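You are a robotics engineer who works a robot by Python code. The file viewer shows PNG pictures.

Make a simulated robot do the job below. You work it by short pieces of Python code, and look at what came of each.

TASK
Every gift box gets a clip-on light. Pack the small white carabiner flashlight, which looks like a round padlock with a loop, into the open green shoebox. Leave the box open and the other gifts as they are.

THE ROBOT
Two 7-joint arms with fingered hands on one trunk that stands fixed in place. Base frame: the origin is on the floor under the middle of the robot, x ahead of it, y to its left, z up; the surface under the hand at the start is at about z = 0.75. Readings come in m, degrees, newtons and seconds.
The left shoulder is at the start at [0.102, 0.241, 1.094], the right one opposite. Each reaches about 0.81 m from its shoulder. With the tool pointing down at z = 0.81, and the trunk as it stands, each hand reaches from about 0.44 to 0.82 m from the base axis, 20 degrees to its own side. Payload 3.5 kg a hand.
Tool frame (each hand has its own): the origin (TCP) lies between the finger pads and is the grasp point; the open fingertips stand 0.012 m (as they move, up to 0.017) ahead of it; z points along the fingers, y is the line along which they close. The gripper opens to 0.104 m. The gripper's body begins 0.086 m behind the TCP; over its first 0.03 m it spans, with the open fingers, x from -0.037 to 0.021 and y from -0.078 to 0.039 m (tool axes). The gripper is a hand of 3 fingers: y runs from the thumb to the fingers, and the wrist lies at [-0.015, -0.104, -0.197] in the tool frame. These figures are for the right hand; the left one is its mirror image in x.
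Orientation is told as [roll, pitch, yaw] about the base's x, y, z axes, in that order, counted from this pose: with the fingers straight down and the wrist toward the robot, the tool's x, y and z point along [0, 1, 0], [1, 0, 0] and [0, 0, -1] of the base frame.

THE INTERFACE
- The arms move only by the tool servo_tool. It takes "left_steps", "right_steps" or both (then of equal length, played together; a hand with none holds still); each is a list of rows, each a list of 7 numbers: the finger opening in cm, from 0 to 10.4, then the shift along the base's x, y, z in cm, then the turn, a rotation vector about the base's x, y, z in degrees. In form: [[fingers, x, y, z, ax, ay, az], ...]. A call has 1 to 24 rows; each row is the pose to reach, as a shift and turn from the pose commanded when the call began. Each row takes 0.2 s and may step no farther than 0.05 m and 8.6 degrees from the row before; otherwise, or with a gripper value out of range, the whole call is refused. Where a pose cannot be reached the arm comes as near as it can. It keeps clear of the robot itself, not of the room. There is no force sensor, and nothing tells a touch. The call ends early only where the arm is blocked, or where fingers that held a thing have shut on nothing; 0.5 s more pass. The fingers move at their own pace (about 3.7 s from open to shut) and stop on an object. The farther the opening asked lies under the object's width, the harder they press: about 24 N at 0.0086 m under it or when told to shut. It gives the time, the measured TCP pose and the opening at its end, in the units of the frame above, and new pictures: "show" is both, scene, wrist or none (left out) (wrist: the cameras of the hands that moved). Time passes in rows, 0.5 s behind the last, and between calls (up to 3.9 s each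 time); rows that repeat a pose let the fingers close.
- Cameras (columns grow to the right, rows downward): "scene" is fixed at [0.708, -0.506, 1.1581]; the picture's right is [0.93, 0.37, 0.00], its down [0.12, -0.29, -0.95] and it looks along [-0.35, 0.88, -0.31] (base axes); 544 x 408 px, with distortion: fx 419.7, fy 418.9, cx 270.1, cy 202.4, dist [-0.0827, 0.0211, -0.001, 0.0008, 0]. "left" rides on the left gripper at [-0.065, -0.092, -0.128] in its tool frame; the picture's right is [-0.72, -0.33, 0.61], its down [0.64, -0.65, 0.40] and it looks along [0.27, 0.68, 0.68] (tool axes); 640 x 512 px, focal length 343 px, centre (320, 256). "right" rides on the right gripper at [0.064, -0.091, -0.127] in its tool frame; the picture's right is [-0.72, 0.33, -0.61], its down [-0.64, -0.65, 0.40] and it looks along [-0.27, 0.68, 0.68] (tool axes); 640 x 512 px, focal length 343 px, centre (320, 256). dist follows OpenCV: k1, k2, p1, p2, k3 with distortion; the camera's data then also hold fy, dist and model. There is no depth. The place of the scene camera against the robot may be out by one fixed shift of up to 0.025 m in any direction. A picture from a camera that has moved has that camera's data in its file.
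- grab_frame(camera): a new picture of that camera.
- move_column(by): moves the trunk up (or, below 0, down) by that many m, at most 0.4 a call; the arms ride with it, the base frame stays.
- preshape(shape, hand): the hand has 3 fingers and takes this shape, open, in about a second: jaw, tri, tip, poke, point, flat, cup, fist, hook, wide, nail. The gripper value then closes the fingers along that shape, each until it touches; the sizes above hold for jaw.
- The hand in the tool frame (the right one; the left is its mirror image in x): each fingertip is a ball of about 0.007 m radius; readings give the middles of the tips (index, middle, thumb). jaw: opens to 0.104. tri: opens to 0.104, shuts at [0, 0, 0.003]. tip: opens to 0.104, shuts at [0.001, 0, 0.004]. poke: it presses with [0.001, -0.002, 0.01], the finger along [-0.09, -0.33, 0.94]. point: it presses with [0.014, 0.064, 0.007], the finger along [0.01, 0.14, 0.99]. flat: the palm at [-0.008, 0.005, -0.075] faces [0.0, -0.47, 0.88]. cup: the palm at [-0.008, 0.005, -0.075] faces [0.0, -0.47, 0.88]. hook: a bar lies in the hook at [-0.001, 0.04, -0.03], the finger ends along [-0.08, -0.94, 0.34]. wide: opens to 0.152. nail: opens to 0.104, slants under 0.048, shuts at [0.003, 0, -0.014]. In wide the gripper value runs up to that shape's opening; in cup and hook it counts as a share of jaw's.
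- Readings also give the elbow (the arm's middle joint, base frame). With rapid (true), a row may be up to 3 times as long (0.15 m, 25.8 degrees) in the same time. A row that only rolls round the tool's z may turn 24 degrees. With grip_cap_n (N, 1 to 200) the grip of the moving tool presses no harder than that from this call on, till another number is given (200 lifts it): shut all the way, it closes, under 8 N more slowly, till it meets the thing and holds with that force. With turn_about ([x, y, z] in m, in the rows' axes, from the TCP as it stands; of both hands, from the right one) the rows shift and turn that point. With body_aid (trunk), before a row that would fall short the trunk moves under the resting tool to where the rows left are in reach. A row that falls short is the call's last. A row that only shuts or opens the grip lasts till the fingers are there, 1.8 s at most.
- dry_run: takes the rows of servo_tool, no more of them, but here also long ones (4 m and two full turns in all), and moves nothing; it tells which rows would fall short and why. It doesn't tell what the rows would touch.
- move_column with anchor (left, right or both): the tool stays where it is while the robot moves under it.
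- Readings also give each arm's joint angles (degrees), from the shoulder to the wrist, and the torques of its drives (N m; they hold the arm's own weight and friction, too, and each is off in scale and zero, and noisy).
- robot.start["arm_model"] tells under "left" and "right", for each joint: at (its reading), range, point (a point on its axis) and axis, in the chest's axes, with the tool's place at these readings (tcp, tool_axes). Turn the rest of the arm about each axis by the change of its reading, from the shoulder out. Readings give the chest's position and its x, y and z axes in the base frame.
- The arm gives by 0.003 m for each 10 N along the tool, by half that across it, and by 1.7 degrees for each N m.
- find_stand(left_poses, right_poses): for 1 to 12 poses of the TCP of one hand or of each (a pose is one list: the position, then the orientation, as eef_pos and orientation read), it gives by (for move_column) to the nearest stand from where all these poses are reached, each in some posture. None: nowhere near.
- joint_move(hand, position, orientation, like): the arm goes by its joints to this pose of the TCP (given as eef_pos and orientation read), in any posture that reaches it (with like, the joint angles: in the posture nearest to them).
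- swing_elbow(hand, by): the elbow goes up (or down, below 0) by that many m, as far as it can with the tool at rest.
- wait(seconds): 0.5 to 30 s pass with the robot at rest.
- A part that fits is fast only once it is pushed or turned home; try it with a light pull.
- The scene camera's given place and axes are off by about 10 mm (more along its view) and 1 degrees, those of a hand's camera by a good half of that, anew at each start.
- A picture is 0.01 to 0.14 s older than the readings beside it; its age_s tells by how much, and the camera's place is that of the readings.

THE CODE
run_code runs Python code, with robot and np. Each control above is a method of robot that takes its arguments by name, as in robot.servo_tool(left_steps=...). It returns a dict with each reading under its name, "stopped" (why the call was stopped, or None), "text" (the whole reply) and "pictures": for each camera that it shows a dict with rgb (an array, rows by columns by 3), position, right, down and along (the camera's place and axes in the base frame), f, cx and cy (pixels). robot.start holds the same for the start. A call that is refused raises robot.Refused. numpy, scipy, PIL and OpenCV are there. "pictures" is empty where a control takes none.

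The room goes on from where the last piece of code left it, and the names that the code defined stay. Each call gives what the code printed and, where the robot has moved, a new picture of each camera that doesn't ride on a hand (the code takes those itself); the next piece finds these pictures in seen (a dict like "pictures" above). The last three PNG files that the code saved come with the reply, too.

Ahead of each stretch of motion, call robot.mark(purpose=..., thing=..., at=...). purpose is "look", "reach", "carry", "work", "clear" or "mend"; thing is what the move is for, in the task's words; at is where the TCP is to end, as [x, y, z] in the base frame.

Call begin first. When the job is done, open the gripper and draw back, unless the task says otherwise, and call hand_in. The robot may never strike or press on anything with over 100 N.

Request:
begin()

```text
The code runs in /workdir/runs/start0.
time: 0.0
left_eef_pos: [0.3945, 0.3673, 1.0637]
left_orientation: [0.0, 0.0, -0.1]
left_width: 0.1038
left_shape: jaw
left_fingertips: [[-0.0062, 0.0586, 0.0021], [0.0102, 0.0588, 0.0049], [-0.0005, -0.0591, 0.0018]]
left_joint angles: [36.0, 86.5, 20.6, 132.1, 91.7, -96.9, 41.1]
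left_joint torques: [4.24, 9.68, 3.23, -1.51, -0.39, 0.49, -0.04]
left_elbow: [0.1288, 0.5421, 1.0981]
right_eef_pos: [0.5562, -0.1049, 1.0816]
right_orientation: [0.0, 0.0, 0.0]
right_width: 0.1037
right_shape: jaw
right_fingertips: [[0.0063, 0.0586, 0.0028], [-0.0104, 0.0592, 0.0039], [-0.0002, -0.0594, 0.0018]]
right_joint angles: [101.4, 21.1, -50.4, 100.7, 55.3, -115.2, 58.7]
right_joint torques: [13.64, -0.35, 5.31, 0.26, -0.56, 0.49, 0.11]
right_elbow: [0.3922, -0.3248, 1.1038]
trunk travel left (down, up): [-0.193, 0.561]
chest position: [0.0835, 0.0001, 1.0981]
chest axes: [[0.9734, -0.0002, -0.2291], [0.0002, 1.0, 0.0], [0.2291, 0.0, 0.9734]]
at 0 s; pictures: scene
```

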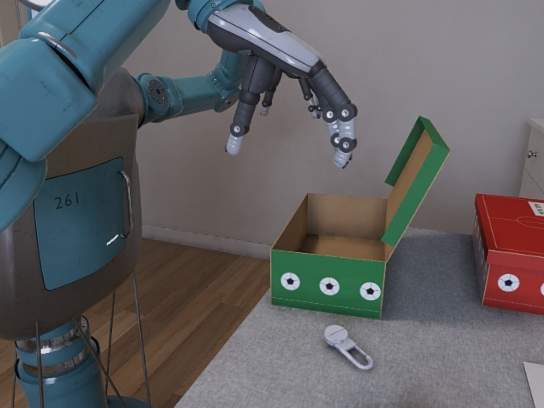

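```python
from PIL import Image
import cv2
print(robot.start.keys())
for k,v in robot.start.items():
    if k not in('pictures','text'): print(k,v)
P={}
for c in ['scene','left','right']:
    r=robot.grab_frame(camera=c)
    p=r['pictures'][c];P[c]=p
    print(c,{k:v for k,v in p.items() if k!='rgb'})
    im=Image.fromarray(p['rgb'])
    im.resize((im.width*2,im.height*2),Image.LANCZOS).save(c+'.png')
```

```text
dict_keys(['stopped', 'text', 'time', 'left_eef_pos', 'left_orientation', 'left_width', 'left_shape', 'left_fingertips', 'left_joint angles', 'left_joint torques', 'left_elbow', 'right_eef_pos', 'right_orientation', 'right_width', 'right_shape', 'right_fingertips', 'right_joint angles', 'right_joint torques', 'right_elbow', 'trunk travel left (down, up)', 'chest position', 'chest axes', 'pictures', 'arm_model'])
stopped None
time 0.0
left_eef_pos [0.3945, 0.3673, 1.0637]
left_orientation [0.0, 0.0, -0.1]
left_width 0.1038
left_shape jaw
left_fingertips [[-0.0062, 0.0586, 0.0021], [0.0102, 0.0588, 0.0049], [-0.0005, -0.0591, 0.0018]]
left_joint angles [36.0, 86.5, 20.6, 132.1, 91.7, -96.9, 41.1]
left_joint torques [4.24, 9.68, 3.23, -1.51, -0.39, 0.49, -0.04]
left_elbow [0.1288, 0.5421, 1.0981]
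right_eef_pos [0.5562, -0.1049, 1.0816]
right_orientation [0.0, 0.0, 0.0]
right_width 0.1037
right_shape jaw
right_fingertips [[0.0063, 0.0586, 0.0028], [-0.0104, 0.0592, 0.0039], [-0.0002, -0.0594, 0.0018]]
right_joint angles [101.4, 21.1, -50.4, 100.7, 55.3, -115.2, 58.7]
right_joint torques [13.64, -0.35, 5.31, 0.26, -0.56, 0.49, 0.11]
right_elbow [0.3922, -0.3248, 1.1038]
trunk travel left (down, up) [-0.193, 0.561]
chest position [0.0835, 0.0001, 1.0981]
chest axes [[0.9734, -0.0002, -0.2291], [0.0002, 1.0, 0.0], [0.2291, 0.0, 0.9734]]
arm_model {'left': {'at': [36.01, 86.52, 20.57, 132.05, 91.72, -96.95, 41.11], 'range': [[-66.0, 170.0], [-23.0, 147.0], [-147.0, 147.0], [2.0, 144.0], [-164.0, 164.0], [-115.0, 115.0], [-172.0, 172.0]], 'point': [[0.02, 0.1735, 0.0], [0.02, 0.2405, 0.0], [0.0232, 0.3308, -0.0044], [0.0466, 0.5422, 0.0091], [0.0923, 0.5057, 0.0823], [0.1653, 0.3822, 0.2057], [0.2075, 0.3822, 0.1706]], 'axis': [[0.0, -1.0, 0.0], [0.8089, 0.0, 0.588], [-0.0357, -0.9982, 0.0491], [0.8336, -0.0569, -0.5494], [-0.3853, 0.6527, -0.6523], [-0.4206, -0.7534, -0.5055], [-0.7687, 0.0, 0.6396]], 'slides': [False, False, False, False, False, False, False], 'tcp': [0.3121, 0.3671, 0.0377], 'tool_axes': [[0.0001, 1.0, 0.0001], [0.9734, -0.0001, 0.229], [0.229, 0.0001, -0.9734]]}, 'right': {'at': [101.43, 21.14, -50.41, 100.68, 55.35, -115.17, 58.65], 'range': [[-66.0, 170.0], [-23.0, 147.0], [-147.0, 147.0], [2.0, 144.0], [-164.0, 164.0], [-115.0, 115.0], [-172.0, 172.0]], 'point': [[0.02, -0.1735, 0.0], [0.02, -0.2405, 0.0], [0.1027, -0.2732, 0.0167], [0.2999, -0.3287, 0.0753], [0.3242, -0.2661, 0.1406], [0.3193, -0.1198, 0.2605], [0.3616, -0.1198, 0.2254]], 'axis': [[0.0, -1.0, 0.0], [0.1982, 0.0, -0.9802], [0.9142, -0.3607, 0.1849], [-0.3781, -0.5944, 0.7098], [-0.0258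, 0.7731, 0.6337], [0.5463, -0.52, 0.6566], [0.7687, -0.0001, -0.6396]], 'slides': [False, False, False, False, False, False, False], 'tcp': [0.4662, -0.1047, 0.0925], 'tool_axes': [[-0.0001, 1.0, -0.0003], [0.9734, 0.0002, 0.229], [0.229, -0.0003, -0.9734]]}}
scene {'position': array([ 0.708 , -0.506 ,  1.1581]), 'right': array([0.9299, 0.3679, 0.    ]), 'down': array([ 0.1158, -0.2926, -0.9492]), 'along': array([-0.3492,  0.8826, -0.3146]), 'f': 419.7, 'cx': 270.1, 'cy': 202.4, 'fy': 418.9, 'dist': array([-0.0827,  0.0211, -0.001 ,  0.0008,  0.    ]), 'model': 'radial', 'age_s': 0.038}
left {'position': array([0.3043, 0.3015, 1.1928]), 'right': array([-0.3254, -0.7194, -0.6137]), 'down': array([-0.6534,  0.6402, -0.4039]), 'along': array([ 0.6834,  0.2695, -0.6785]), 'f': 343.3, 'cx': 320.0, 'cy': 256.0, 'age_s': 0.025}
right {'position': array([ 0.4669, -0.0402,  1.2066]), 'right': array([ 0.3263, -0.7193,  0.6133]), 'down': array([-0.6523, -0.6409, -0.4047]), 'along': array([ 0.6841, -0.2681, -0.6783]), 'f': 343.3, 'cx': 320.0, 'cy': 256.0, 'age_s': 0.05}
at 0 s; pictures: scene.png, left.png, right.png
```

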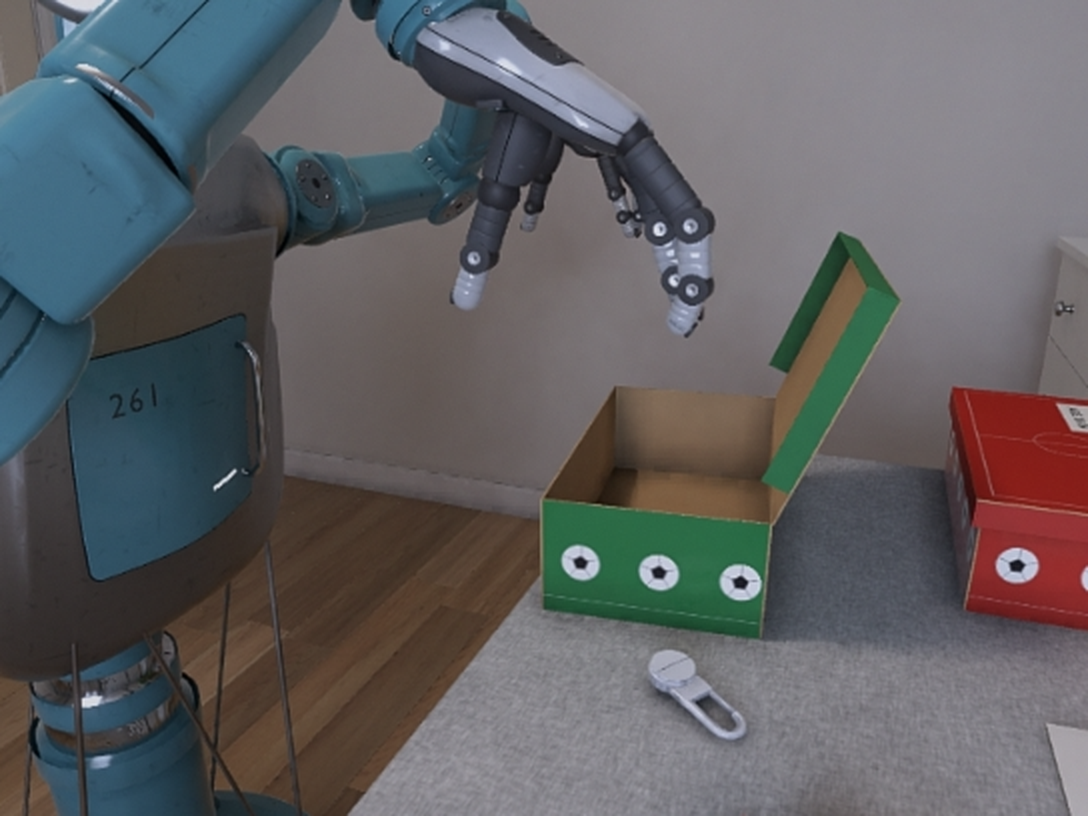

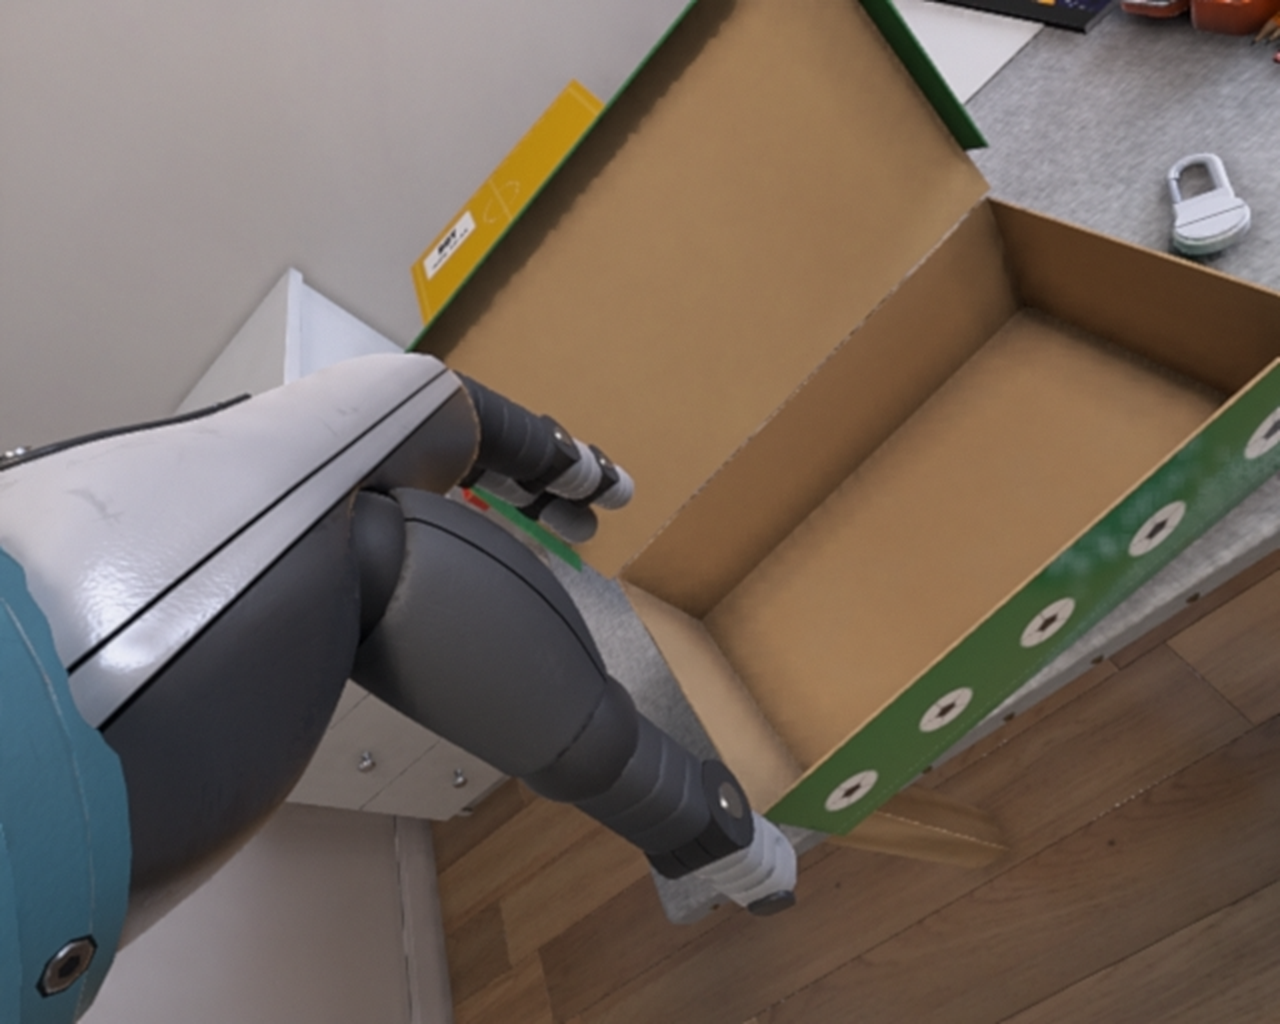

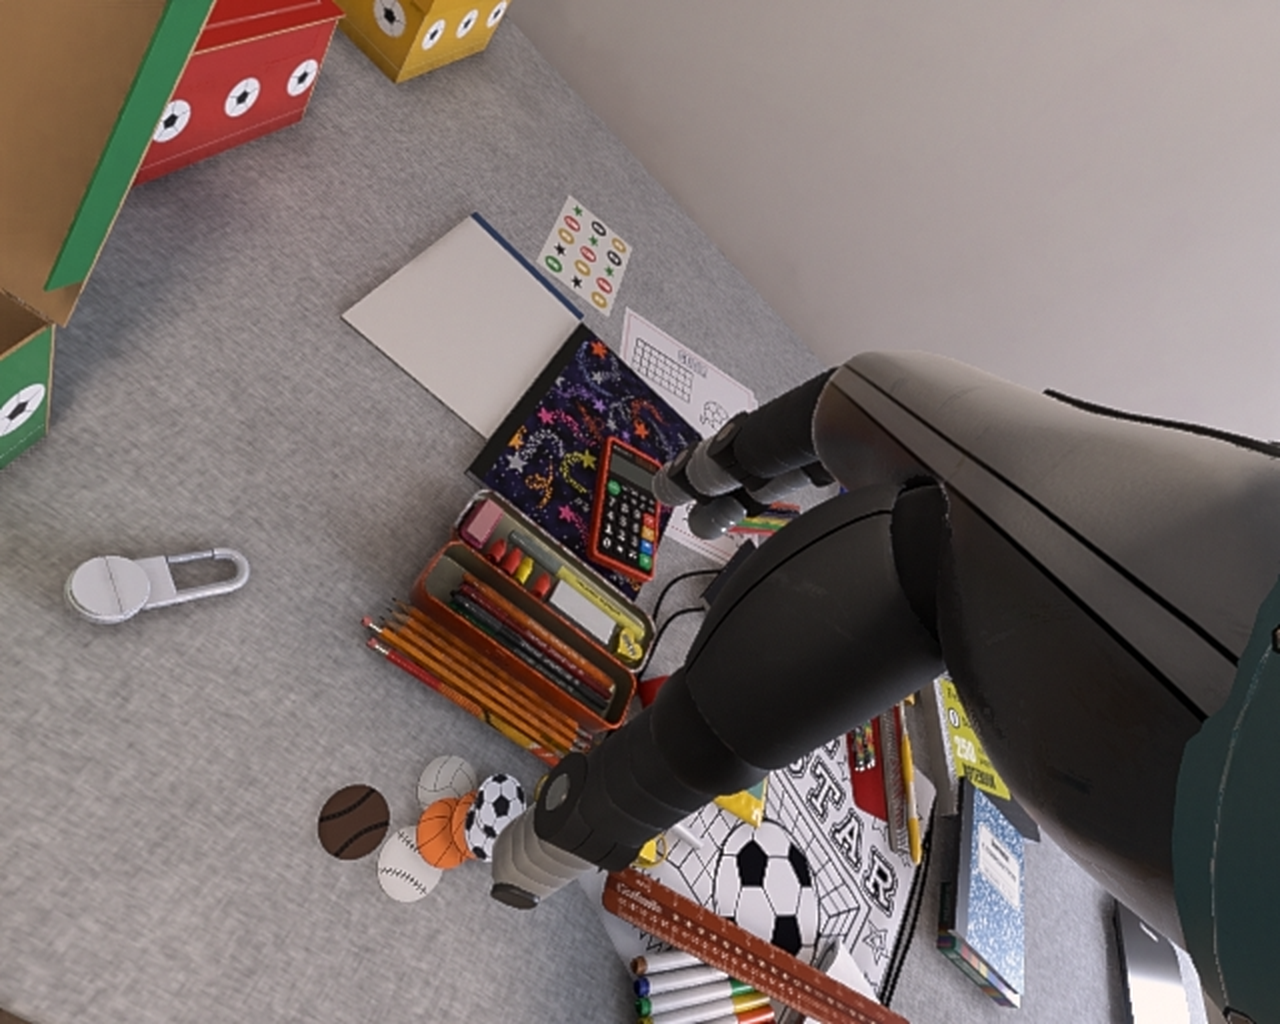

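```python
def crop(p,x0,y0,x1,y1,s,name):
    im=Image.fromarray(p['rgb']).crop((x0,y0,x1,y1)).resize(((x1-x0)*s,(y1-y0)*s),Image.BICUBIC)
    a=np.array(im)
    st=10 if (x1-x0)<160 else 20
    for x in range((x0//st+1)*st,x1,st):
        X=int((x-x0+.5)*s);cv2.line(a,(X,0),(X,8),(255,255,0),1);cv2.putText(a,str(x),(X-12,22),0,.4,(255,255,0),1)
    for y in range((y0//st+1)*st,y1,st):
        Y=int((y-y0+.5)*s);cv2.line(a,(0,Y),(8,Y),(255,255,0),1);cv2.putText(a,str(y),(10,Y+4),0,.4,(255,255,0),1)
    Image.fromarray(a).save(name)
crop(P['scene'],310,310,390,380,12,'a.png')
crop(P['left'],565,65,640,140,12,'b.png')
crop(P['right'],20,255,140,330,9,'c.png')
```

```text
at 0 s; pictures: a.png, b.png, c.png
```

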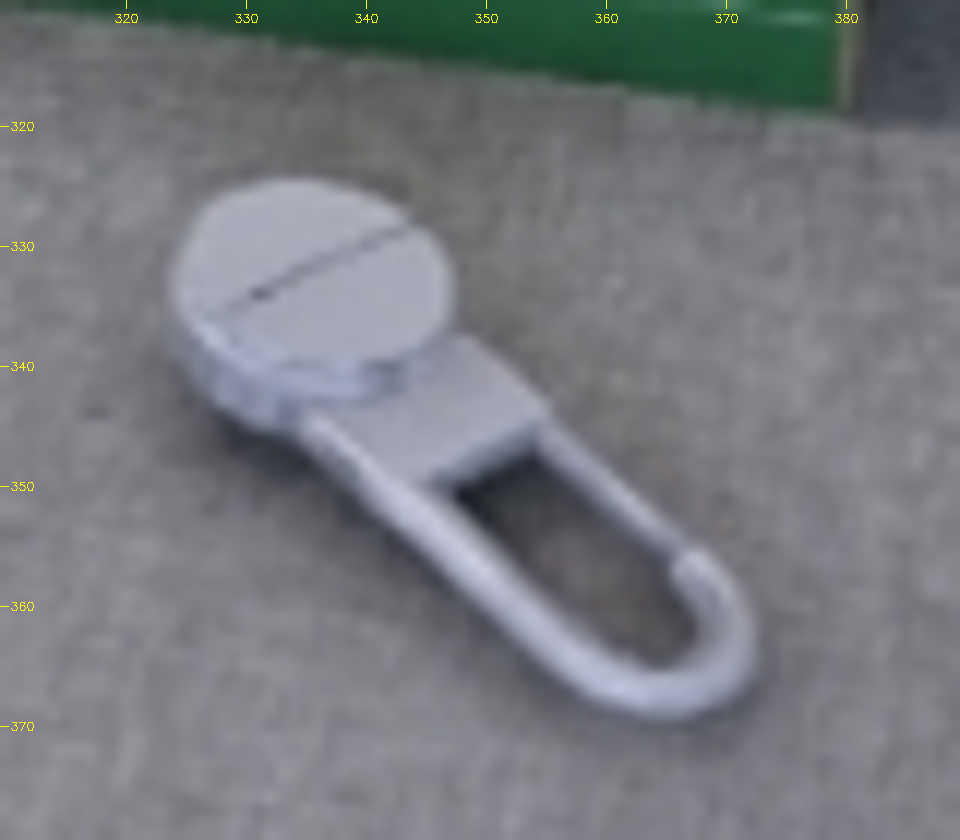

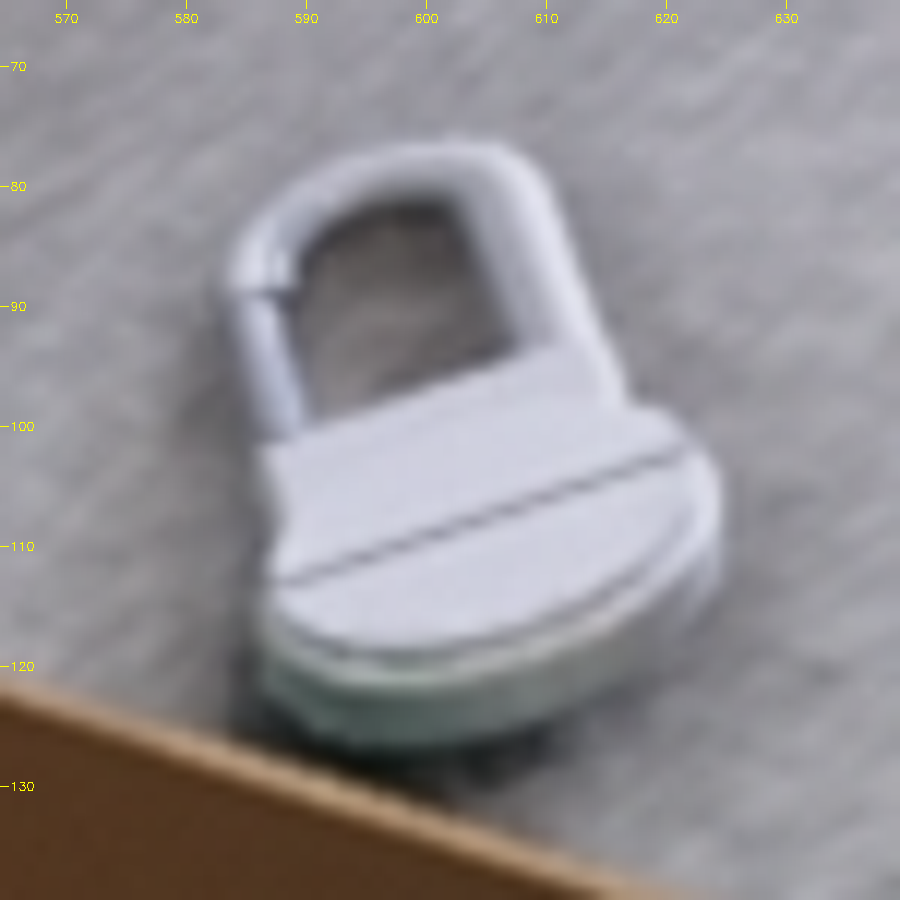

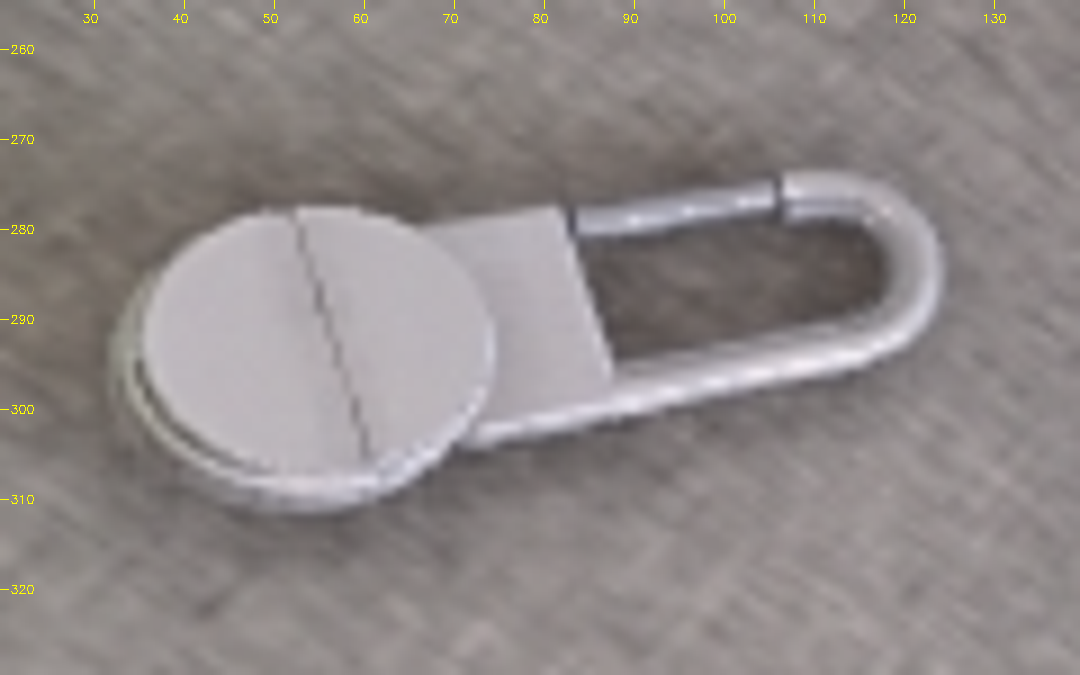

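```python
def ray(p,u,v):
    if 'dist' in p:
        K=np.array([[p['f'],0,p['cx']],[0,p['fy'],p['cy']],[0,0,1]])
        x,y=cv2.undistortPoints(np.array([[[u,v]]],float),K,np.array(p['dist']))[0,0]
    else: x,y=(u-p['cx'])/p['f'],(v-p['cy'])/p['f']
    d=x*p['right']+y*p['down']+p['along'];return np.array(p['position']),d/np.linalg.norm(d)
def onz(p,u,v,z):
    o,d=ray(p,u,v);return o+d*(z-o[2])/d[2]
def tri(obs):
    A=np.zeros((3,3));b=np.zeros(3);R=[]
    for p,u,v in obs:
        o,d=ray(p,u,v);M=np.eye(3)-np.outer(d,d);A+=M;b+=M@o;R.append((o,M))
    X=np.linalg.solve(A,b);return X,[round(float(np.linalg.norm(M@(X-o))),4) for o,M in R]
def proj(p,X):
    d=np.array(X)-p['position'];c=np.array([d@p['right'],d@p['down'],d@p['along']])
    if 'dist' in p:
        K=np.array([[p['f'],0,p['cx']],[0,p['fy'],p['cy']],[0,0,1]])
        return cv2.projectPoints(c[None],np.zeros(3),np.zeros(3),K,np.array(p['dist']))[0][0,0]
    return np.array([p['cx']+p['f']*c[0]/c[2],p['cy']+p['f']*c[1]/c[2]])
np.set_printoptions(precision=4,suppress=True)
S,L,R_=P['scene'],P['left'],P['right']
F={'slotA':[(343.5,328.5),(587.5,113.2),(52.3,278)],
'slotB':[(327,336),(621.7,101.9),(60.7,306)],
'gate':[(366,355.8),(586.5,89),(106,276.7)],
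'plateA':[(355,343.7),(586,101.7),(81.7,277.7)],
'plateB':[(344.5,349.7),(611,93),(87.7,296.3)],
'boxrim_fr':[(385.5,262),(494,98),(27,162)],
}
for k,(s,l,r) in F.items():
    print(k,tri([(S,*s),(L,*l),(R_,*r)]),'LR',tri([(L,*l),(R_,*r)]),'SR',tri([(S,*s),(R_,*r)]))
print('box bottom fr',tri([(S,380.5,319),(R_,24,217)]),tri([(S,380.5,319),(R_,24,217),(L,511,153)]))
print('box rim far-left',tri([(S,387,199),(L,310,289)]))
print('box rim near-left',tri([(S,308,193.5),(L,381,409)]))
for z in(.75,.76,.77):
    print(z,onz(R_,56.5,292,z),onz(S,335.3,332.3,z),onz(L,604.6,107.5,z))
```

```text
slotA (array([0.6112, 0.0564, 0.7617]), [0.0017, 0.0018, 0.0025]) LR (array([0.6143, 0.0555, 0.7564]), [0.0003, 0.0003]) SR (array([0.611 , 0.0534, 0.7653]), [0.0006, 0.0006])
slotB (array([0.5921, 0.0289, 0.7616]), [0.002, 0.0018, 0.0024]) LR (array([0.5952, 0.0279, 0.7565]), [0.0002, 0.0002]) SR (array([0.5919, 0.0262, 0.765 ]), [0.0011, 0.0011])
gate (array([0.653 , 0.0211, 0.7474]), [0.0009, 0.0012, 0.0015]) LR (array([0.6551, 0.0202, 0.7437]), [0.0001, 0.0001]) SR (array([0.6527, 0.0194, 0.7496]), [0.0, 0.0])
plateA (array([0.6336, 0.0384, 0.7516]), [0.0014, 0.0017, 0.0021]) LR (array([0.6365, 0.0375, 0.7469]), [0.0002, 0.0002]) SR (array([0.6331, 0.0359, 0.7547]), [0.0004, 0.0004])
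plateB (array([0.6203, 0.0181, 0.7516]), [0.001, 0.0013, 0.0014]) LR (array([0.6218, 0.0172, 0.7483]), [0.0005, 0.0005]) SR (array([0.6206, 0.0168, 0.7537]), [0.0001, 0.0001])
boxrim_fr (array([0.6571, 0.1329, 0.8497]), [0.0026, 0.0025, 0.0027]) LR (array([0.6603, 0.1325, 0.8443]), [0.0006, 0.0006]) SR (array([0.6568, 0.1289, 0.8538]), [0.0009, 0.0009])
box bottom fr (array([0.6579, 0.1295, 0.7451]), [0.0015, 0.0015]) (array([0.6587, 0.1355, 0.7387]), [0.003, 0.0043, 0.0028])
box rim far-left (array([0.6168, 0.4758, 0.8505]), [0.0032, 0.0032])
box rim near-left (array([0.4261, 0.4549, 0.8494]), [0.0032, 0.0032])
0.75 [0.6069 0.0429 0.75  ] [0.5966 0.0598 0.75  ] [0.6088 0.0374 0.75  ]
0.76 [0.6038 0.0411 0.76  ] [0.5994 0.0459 0.76  ] [0.6019 0.0434 0.76  ]
0.77 [0.6007 0.0392 0.77  ] [0.6021 0.0321 0.77  ] [0.595  0.0494 0.77  ]
at 0 s; pictures: none, as the robot has not moved
```

```python
print('near corner',onz(S,271,249.5,.852),onz(S,272,304.5,.744))
p0=np.array(robot.start['right_eef_pos'])
def row(w,X,yaw,p0=p0,y0=0): return [w,*((np.array(X)-p0)*100),0,0,yaw-y0]
for place,yaw in [((0.555,0.23),55),((0.555,0.24),75),((0.55,0.26),90),((0.56,0.21),45)]:
    rows=[row(6,(.603,.042,.86),55),row(6,(.603,.042,.755),55),row(3,(.603,.042,.90),55),row(3,(*place,.90),yaw),row(3,(*place,.758),yaw)]
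    r=robot.dry_run(right_steps=rows);print(place,yaw,r['text'])
    print(robot.find_stand(right_poses=[[.603,.042,.755,0,0,55],[*place,.9,0,0,yaw],[*place,.758,0,0,yaw]])['text'])
crop(P['scene'],210,90,380,180,7,'a.png')
crop(P['right'],300,200,400,290,10,'b.png')
crop(P['right'],230,370,330,470,10,'c.png')
```

```text
near corner [0.4653 0.1116 0.852 ] [0.4684 0.1088 0.744 ]
(0.555, 0.23) 55 right hand would fall short: row 5 (row 5: joint 2 at its end (1 is at the shoulder); short by 0.009 m and 0.0 degrees; the last pose is in reach with the trunk moved by -0.1 m; with body_aid the robot looks for a place from which the rows are in reach)
right fingertips at the last pose, as now bent (base frame): [[0.585, 0.281, 0.756], [0.599, 0.272, 0.755], [0.522, 0.182, 0.757]]
by: -0.1
(0.555, 0.24) 75 right hand would fall short: row 4, 5 (row 4: joint 2 at its end (1 is at the shoulder); short by 0.012 m and 1.0 degrees; the last pose is in reach with the trunk moved by -0.15 m; with body_aid the robot looks for a place from which the rows are in reach)
right fingertips at the last pose, as now bent (base frame): [[0.565, 0.298, 0.756], [0.582, 0.294, 0.755], [0.541, 0.183, 0.757]]
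by: None
(0.55, 0.26) 90 right hand would fall short: row 4, 5 (row 4: joint 2 at its end (1 is at the shoulder); short by 0.05 m and 8.0 degrees; no clear posture reaches the last pose from here; with body_aid the robot looks for a place from which the rows are in reach)
right fingertips at the last pose, as now bent (base frame): [[0.545, 0.318, 0.756], [0.562, 0.319, 0.755], [0.551, 0.201, 0.757]]
by: None
(0.56, 0.21) 45 every row is in reach
right fingertips at the last pose, as now bent (base frame): [[0.598, 0.255, 0.756], [0.611, 0.244, 0.755], [0.519, 0.168, 0.757]]
by: -0.1
at 0 s; pictures: scene, a.png, b.png, c.png
```

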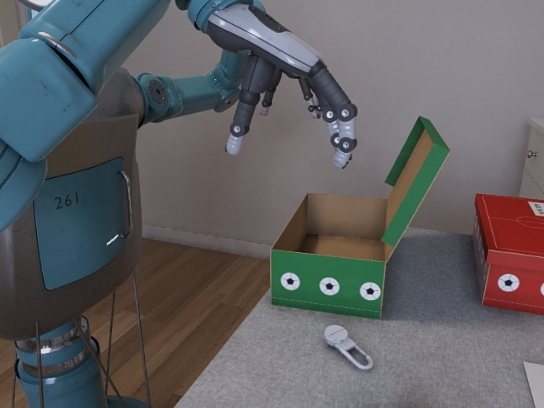

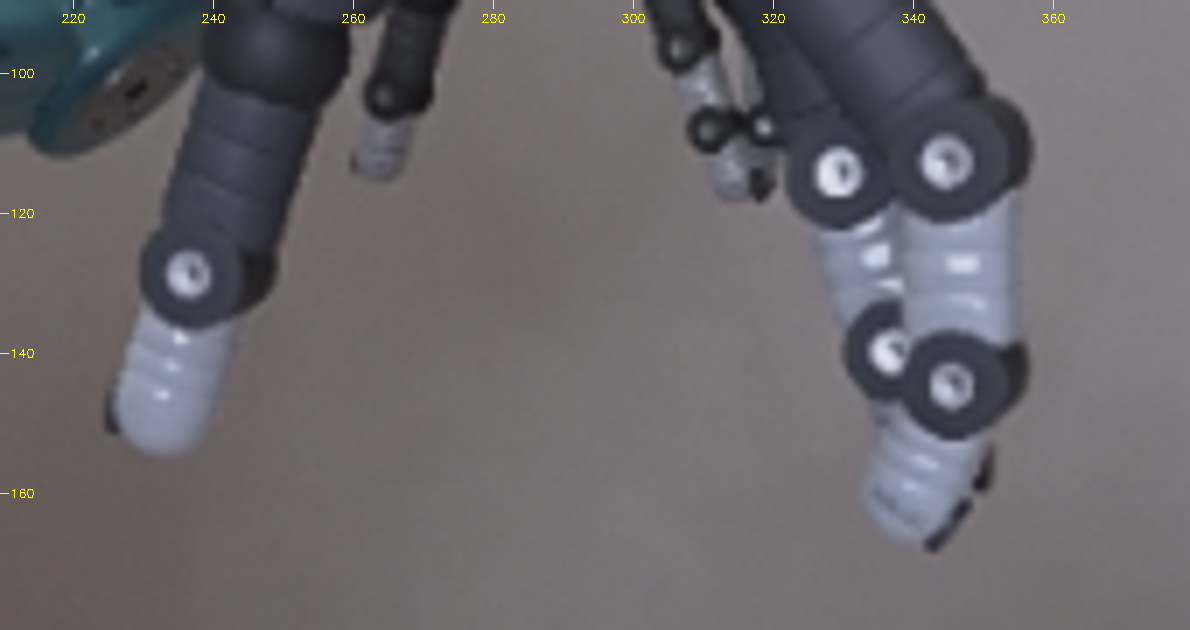

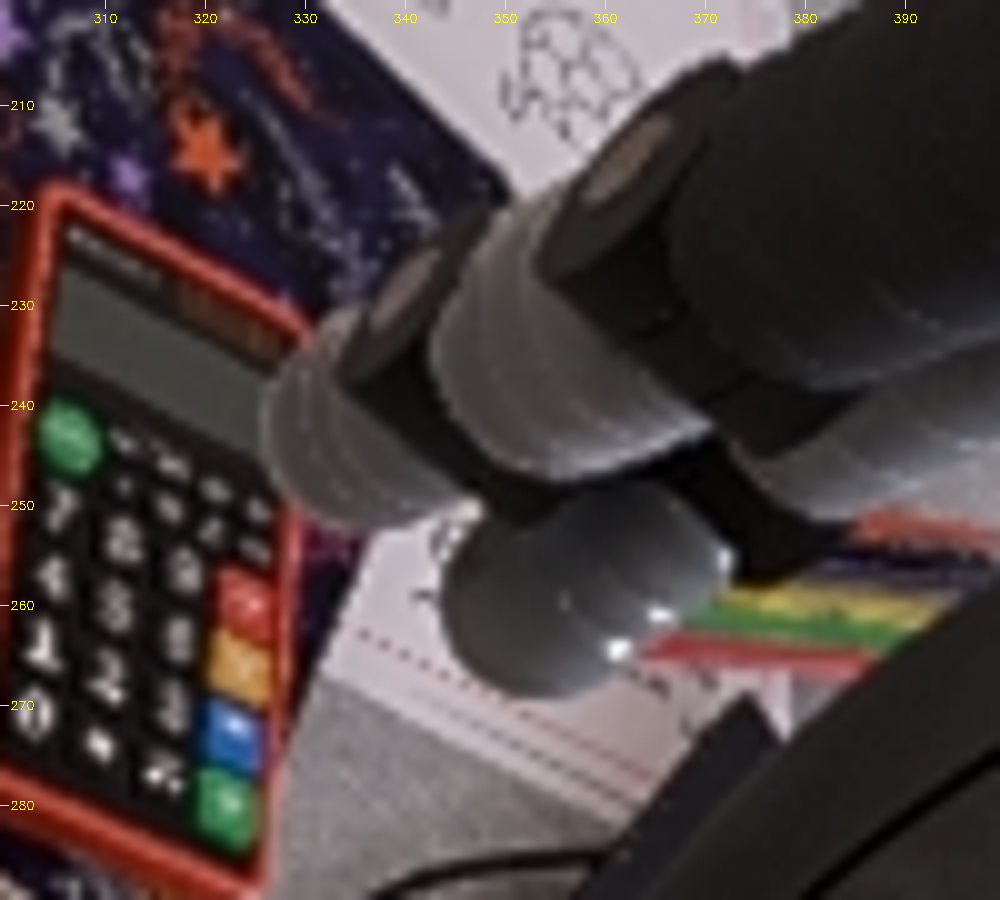

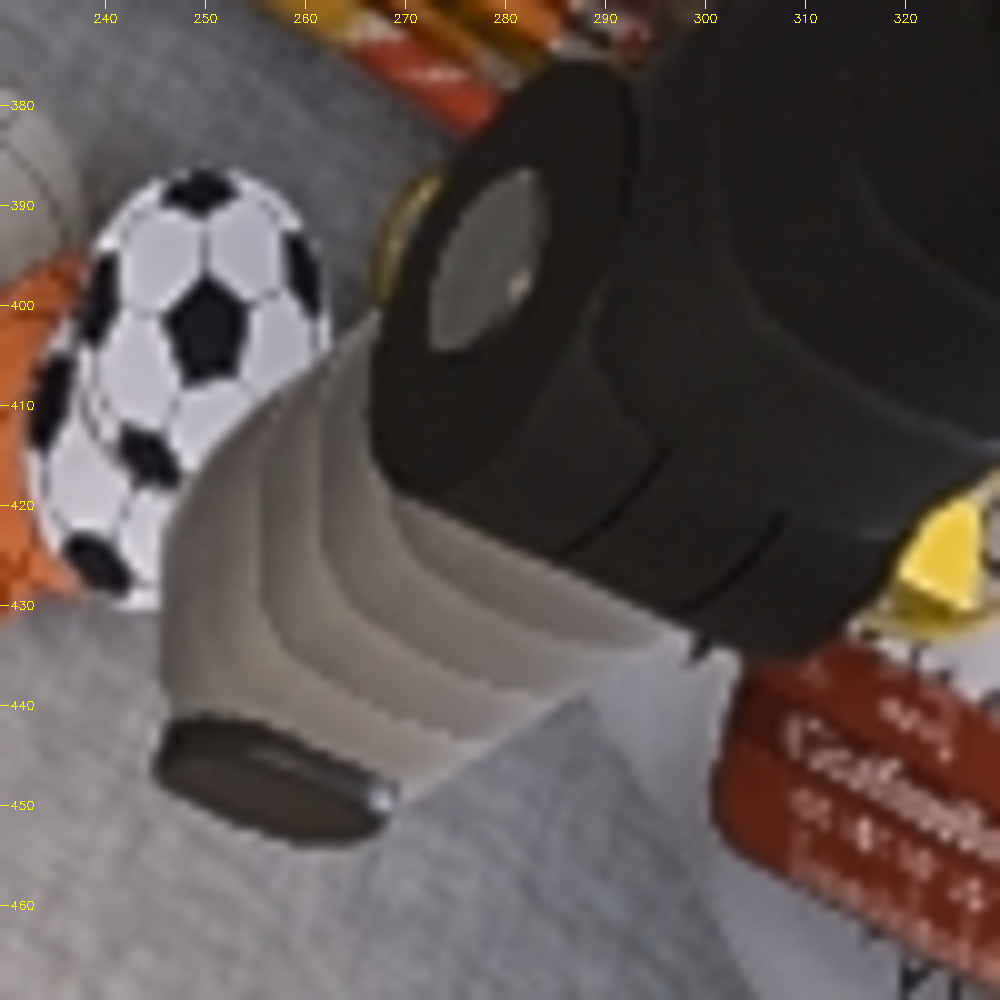

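```python
from scipy.spatial.transform import Rotation as Rot
from scipy.optimize import least_squares
B0=np.array([[0,1,0],[1,0,0],[0,0,-1.]]).T
def toolR(o): return Rot.from_euler('xyz',o,degrees=True).as_matrix()@B0
def tips(r,h): return np.array(r[h+'_eef_pos'])+np.array(r[h+'_fingertips'])@toolR(r[h+'_orientation']).T
st=robot.start
tr,tl=tips(st,'right'),tips(st,'left')
def corr(p,e):
    q=dict(p);A=np.stack([p['right'],p['down'],p['along']],1)
    q['position']=p['position']+A@e[:3];A=A@Rot.from_rotvec(e[3:]).as_matrix()
    q['right'],q['down'],q['along']=A.T;return q
IDX={'s':0,'l':1,'r':2}
known=[('s',S,tr[2],(233.3,147.8),.8),('s',S,tr[1],(339.8,160.8),.8),('s',S,tl[2],(263.7,112),.8),('s',S,tl[0],(314.7,115),.8),
('r',R_,tr[1],(354,259),1.2),('r',R_,tr[0],(335.7,242.5),1.5),('r',R_,tr[2],(264.5,430.5),2),
('l',L,tl[1],(288.3,260),2),('l',L,tl[0],(306.3,243.3),2),('l',L,tl[2],(379,433),2.5)]
feats={k:[('s',S,s),('l',L,l),('r',R_,r)] for k,(s,l,r) in F.items()}
feats['boxbot']=[('s',S,(380.5,319)),('r',R_,(24,217))]
feats['farlid']=[('s',S,(387,199)),('l',L,(310,289))]
feats['farnear']=[('s',S,(308,193.5)),('l',L,(381,409))]
feats['nb']=[('s',S,(523.3,362.2)),('r',R_,(171,158.2))]
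feats['ballg']=[('s',S,(370,291)),('r',R_,(10.5,203.5))]
feats['ballr']=[('s',S,(508.3,282.3)),('r',R_,(85.5,60))]
def BA():
    ks=list(feats);x0=np.r_[np.zeros(18),np.concatenate([tri([(p,*uv) for c,p,uv in feats[k]])[0] for k in ks])]
    sg=np.r_[.01,.01,.014,[.012]*3,[.004]*3,[.007]*3,[.004]*3,[.007]*3]
    def res(x):
        e=x[:18].reshape(3,6);o=list(x[:18]/sg)
        for c,p,X,uv,s in known:o+=list((proj(corr(p,e[IDX[c]]),X)-uv)/s)
        for i,k in enumerate(ks):
            for c,p,uv in feats[k]:o+=list((proj(corr(p,e[IDX[c]]),x[18+3*i:21+3*i])-uv)/.7)
        return np.array(o)
    s=least_squares(res,x0,x_scale=.01);sd=np.sqrt(np.diag(np.linalg.inv(s.jac.T@s.jac)))
    print('cost',s.cost,len(s.fun)-len(x0));print(s.x[:18].reshape(3,6))
    X={k:s.x[18+3*i:21+3*i] for i,k in enumerate(ks)}
    for i,k in enumerate(ks):print(k,X[k],sd[18+3*i:21+3*i])
    return s.x[:18].reshape(3,6),X
E,X=BA()
Sc,Lc,Rc=corr(S,E[0]),corr(L,E[1]),corr(R_,E[2])
print('near corner',onz(Sc,271,249.5,X['boxrim_fr'][2]))
# lid corners
o,d=ray(Sc,449.5,149)
n=np.cross(X['boxrim_fr']-onz(Sc,271,249.5,X['boxrim_fr'][2]),[0,0,1]);n/=np.linalg.norm(n)
for uv in [(449.5,149),(434,143),(381,240),(396,247)]:
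    o,d=ray(Sc,*uv);print('lid',o+d*((X['boxrim_fr']-o)@n)/(d@n))
```

```text
cost 24.92390388596526 44
[[-0.006  -0.0109  0.0042 -0.0048 -0.0061 -0.001 ]
 [-0.0011  0.0034 -0.0109  0.0057  0.001   0.0022]
 [ 0.0015  0.0023 -0.0162  0.002  -0.002  -0.0055]]
slotA [0.6    0.0568 0.7706] [0.0015 0.0017 0.0022]
slotB [0.5812 0.0294 0.7703] [0.0015 0.0016 0.0023]
gate [0.6413 0.0215 0.7568] [0.0017 0.0017 0.0025]
plateA [0.6222 0.0389 0.7607] [0.0016 0.0017 0.0024]
plateB [0.6087 0.0184 0.7609] [0.0016 0.0017 0.0024]
boxrim_fr [0.6451 0.1332 0.8587] [0.0014 0.0016 0.0017]
boxbot [0.6458 0.1332 0.75  ] [0.0018 0.0024 0.0029]
farlid [0.6049 0.4717 0.8587] [0.002  0.0023 0.0024]
farnear [0.4156 0.4523 0.8562] [0.0015 0.002  0.0026]
nb [0.8625 0.0904 0.7525] [0.0028 0.0027 0.0032]
ballg [0.6261 0.1307 0.8037] [0.0016 0.0021 0.0025]
ballr [0.8503 0.244  0.8037] [0.0028 0.0035 0.0032]
near corner [0.4541 0.1117 0.8587]
lid [0.7192 0.1416 1.0497]
lid [0.697  0.1391 1.0572]
lid [0.635  0.1321 0.8975]
lid [0.6591 0.1348 0.888 ]
at 0 s; pictures: none, as the robot has not moved
```

```python
rows=[row(6,(.591,.043,.815),55),row(6,(.591,.043,.765),55),row(3,(.591,.043,.90),55),row(3,(.554,.224,.90),42),row(3,(.554,.224,.765),42)]
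d=robot.dry_run(right_steps=rows);print(d['text'])
def ease(n):
    t=np.arange(1,n+1)/n;return t*t*(3-2*t)
def bez(C,s):
    C=[np.array(c,float) for c in C]
    while len(C)>1:C=[a*(1-s)+b*s for a,b in zip(C[:-1],C[1:])]
    return C[0]
pre=np.array([.592,.043,.815]);n=13
rows=[row(max(6.2,10.4-4.2*(i+1)/9),bez([p0,[.588,.03,.93],pre],s),55*min(1,s*1.05)) for i,s in enumerate(ease(n))]
d2=robot.dry_run(right_steps=rows);print(d2['text'])
if 'every row' in d['text'] and 'every row' in d2['text']:
    robot.mark(purpose='reach',thing='small white carabiner flashlight',at=[.592,.043,.766])
    r1=robot.servo_tool(right_steps=rows,show='both');print(r1['text'])
    cur=pre.copy();cyaw=55
    R1=robot.grab_frame(camera='right')['pictures']['right'];S1=robot.grab_frame(camera='scene')['pictures']['scene'];L1=robot.grab_frame(camera='left')['pictures']['left']
    Image.fromarray(R1['rgb']).resize((1280,1024),Image.LANCZOS).save('a.png')
    crop(S1,280,260,400,380,9,'b.png');crop(L1,520,0,640,140,8,'c.png')
```

```text
every row is in reach
right fingertips at the last pose, as now bent (base frame): [[0.594, 0.267, 0.763], [0.606, 0.256, 0.762], [0.511, 0.185, 0.764]]
every row is in reach
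right fingertips at the last pose, as now bent (base frame): [[0.622, 0.094, 0.813], [0.636, 0.085, 0.812], [0.559, -0.005, 0.814]]
time: 3.0
left_eef_pos: [0.3945, 0.3673, 1.0637]
left_orientation: [0.0, 0.0, -0.1]
left_width: 0.1038
left_shape: jaw
left_fingertips: [[-0.0062, 0.0586, 0.0021], [0.0102, 0.0588, 0.0049], [-0.0005, -0.0591, 0.0018]]
left_joint angles: [36.0, 86.6, 20.5, 132.0, 91.8, -96.9, 41.1]
left_joint torques: [4.22, 9.81, 3.01, -1.49, -0.41, 0.48, -0.03]
left_elbow: [0.1288, 0.5421, 1.0981]
right_eef_pos: [0.5932, 0.044, 0.8147]
right_orientation: [-0.2, 0.0, 55.0]
right_width: 0.0623
right_shape: jaw
right_fingertips: [[0.006, 0.0383, 0.0039], [-0.0111, 0.0381, 0.0043], [0.0005, -0.039, 0.003]]
right_joint angles: [81.3, 12.2, -72.0, 77.3, 62.3, -60.4, 6.0]
right_joint torques: [13.99, -1.33, 5.63, 2.11, -0.13, 0.75, 0.11]
right_elbow: [0.3853, -0.279, 0.9879]
right joints allow a turn about the tool's z of: [110.0, -50.0]
trunk travel left (down, up): [-0.193, 0.561]
chest position: [0.0836, 0.0001, 1.0978]
chest axes: [[0.9733, 0.0, -0.2293], [0.0, 1.0, 0.0], [0.2293, 0.0, 0.9733]]
at 3 s; pictures: scene, a.png, b.png, c.png
```

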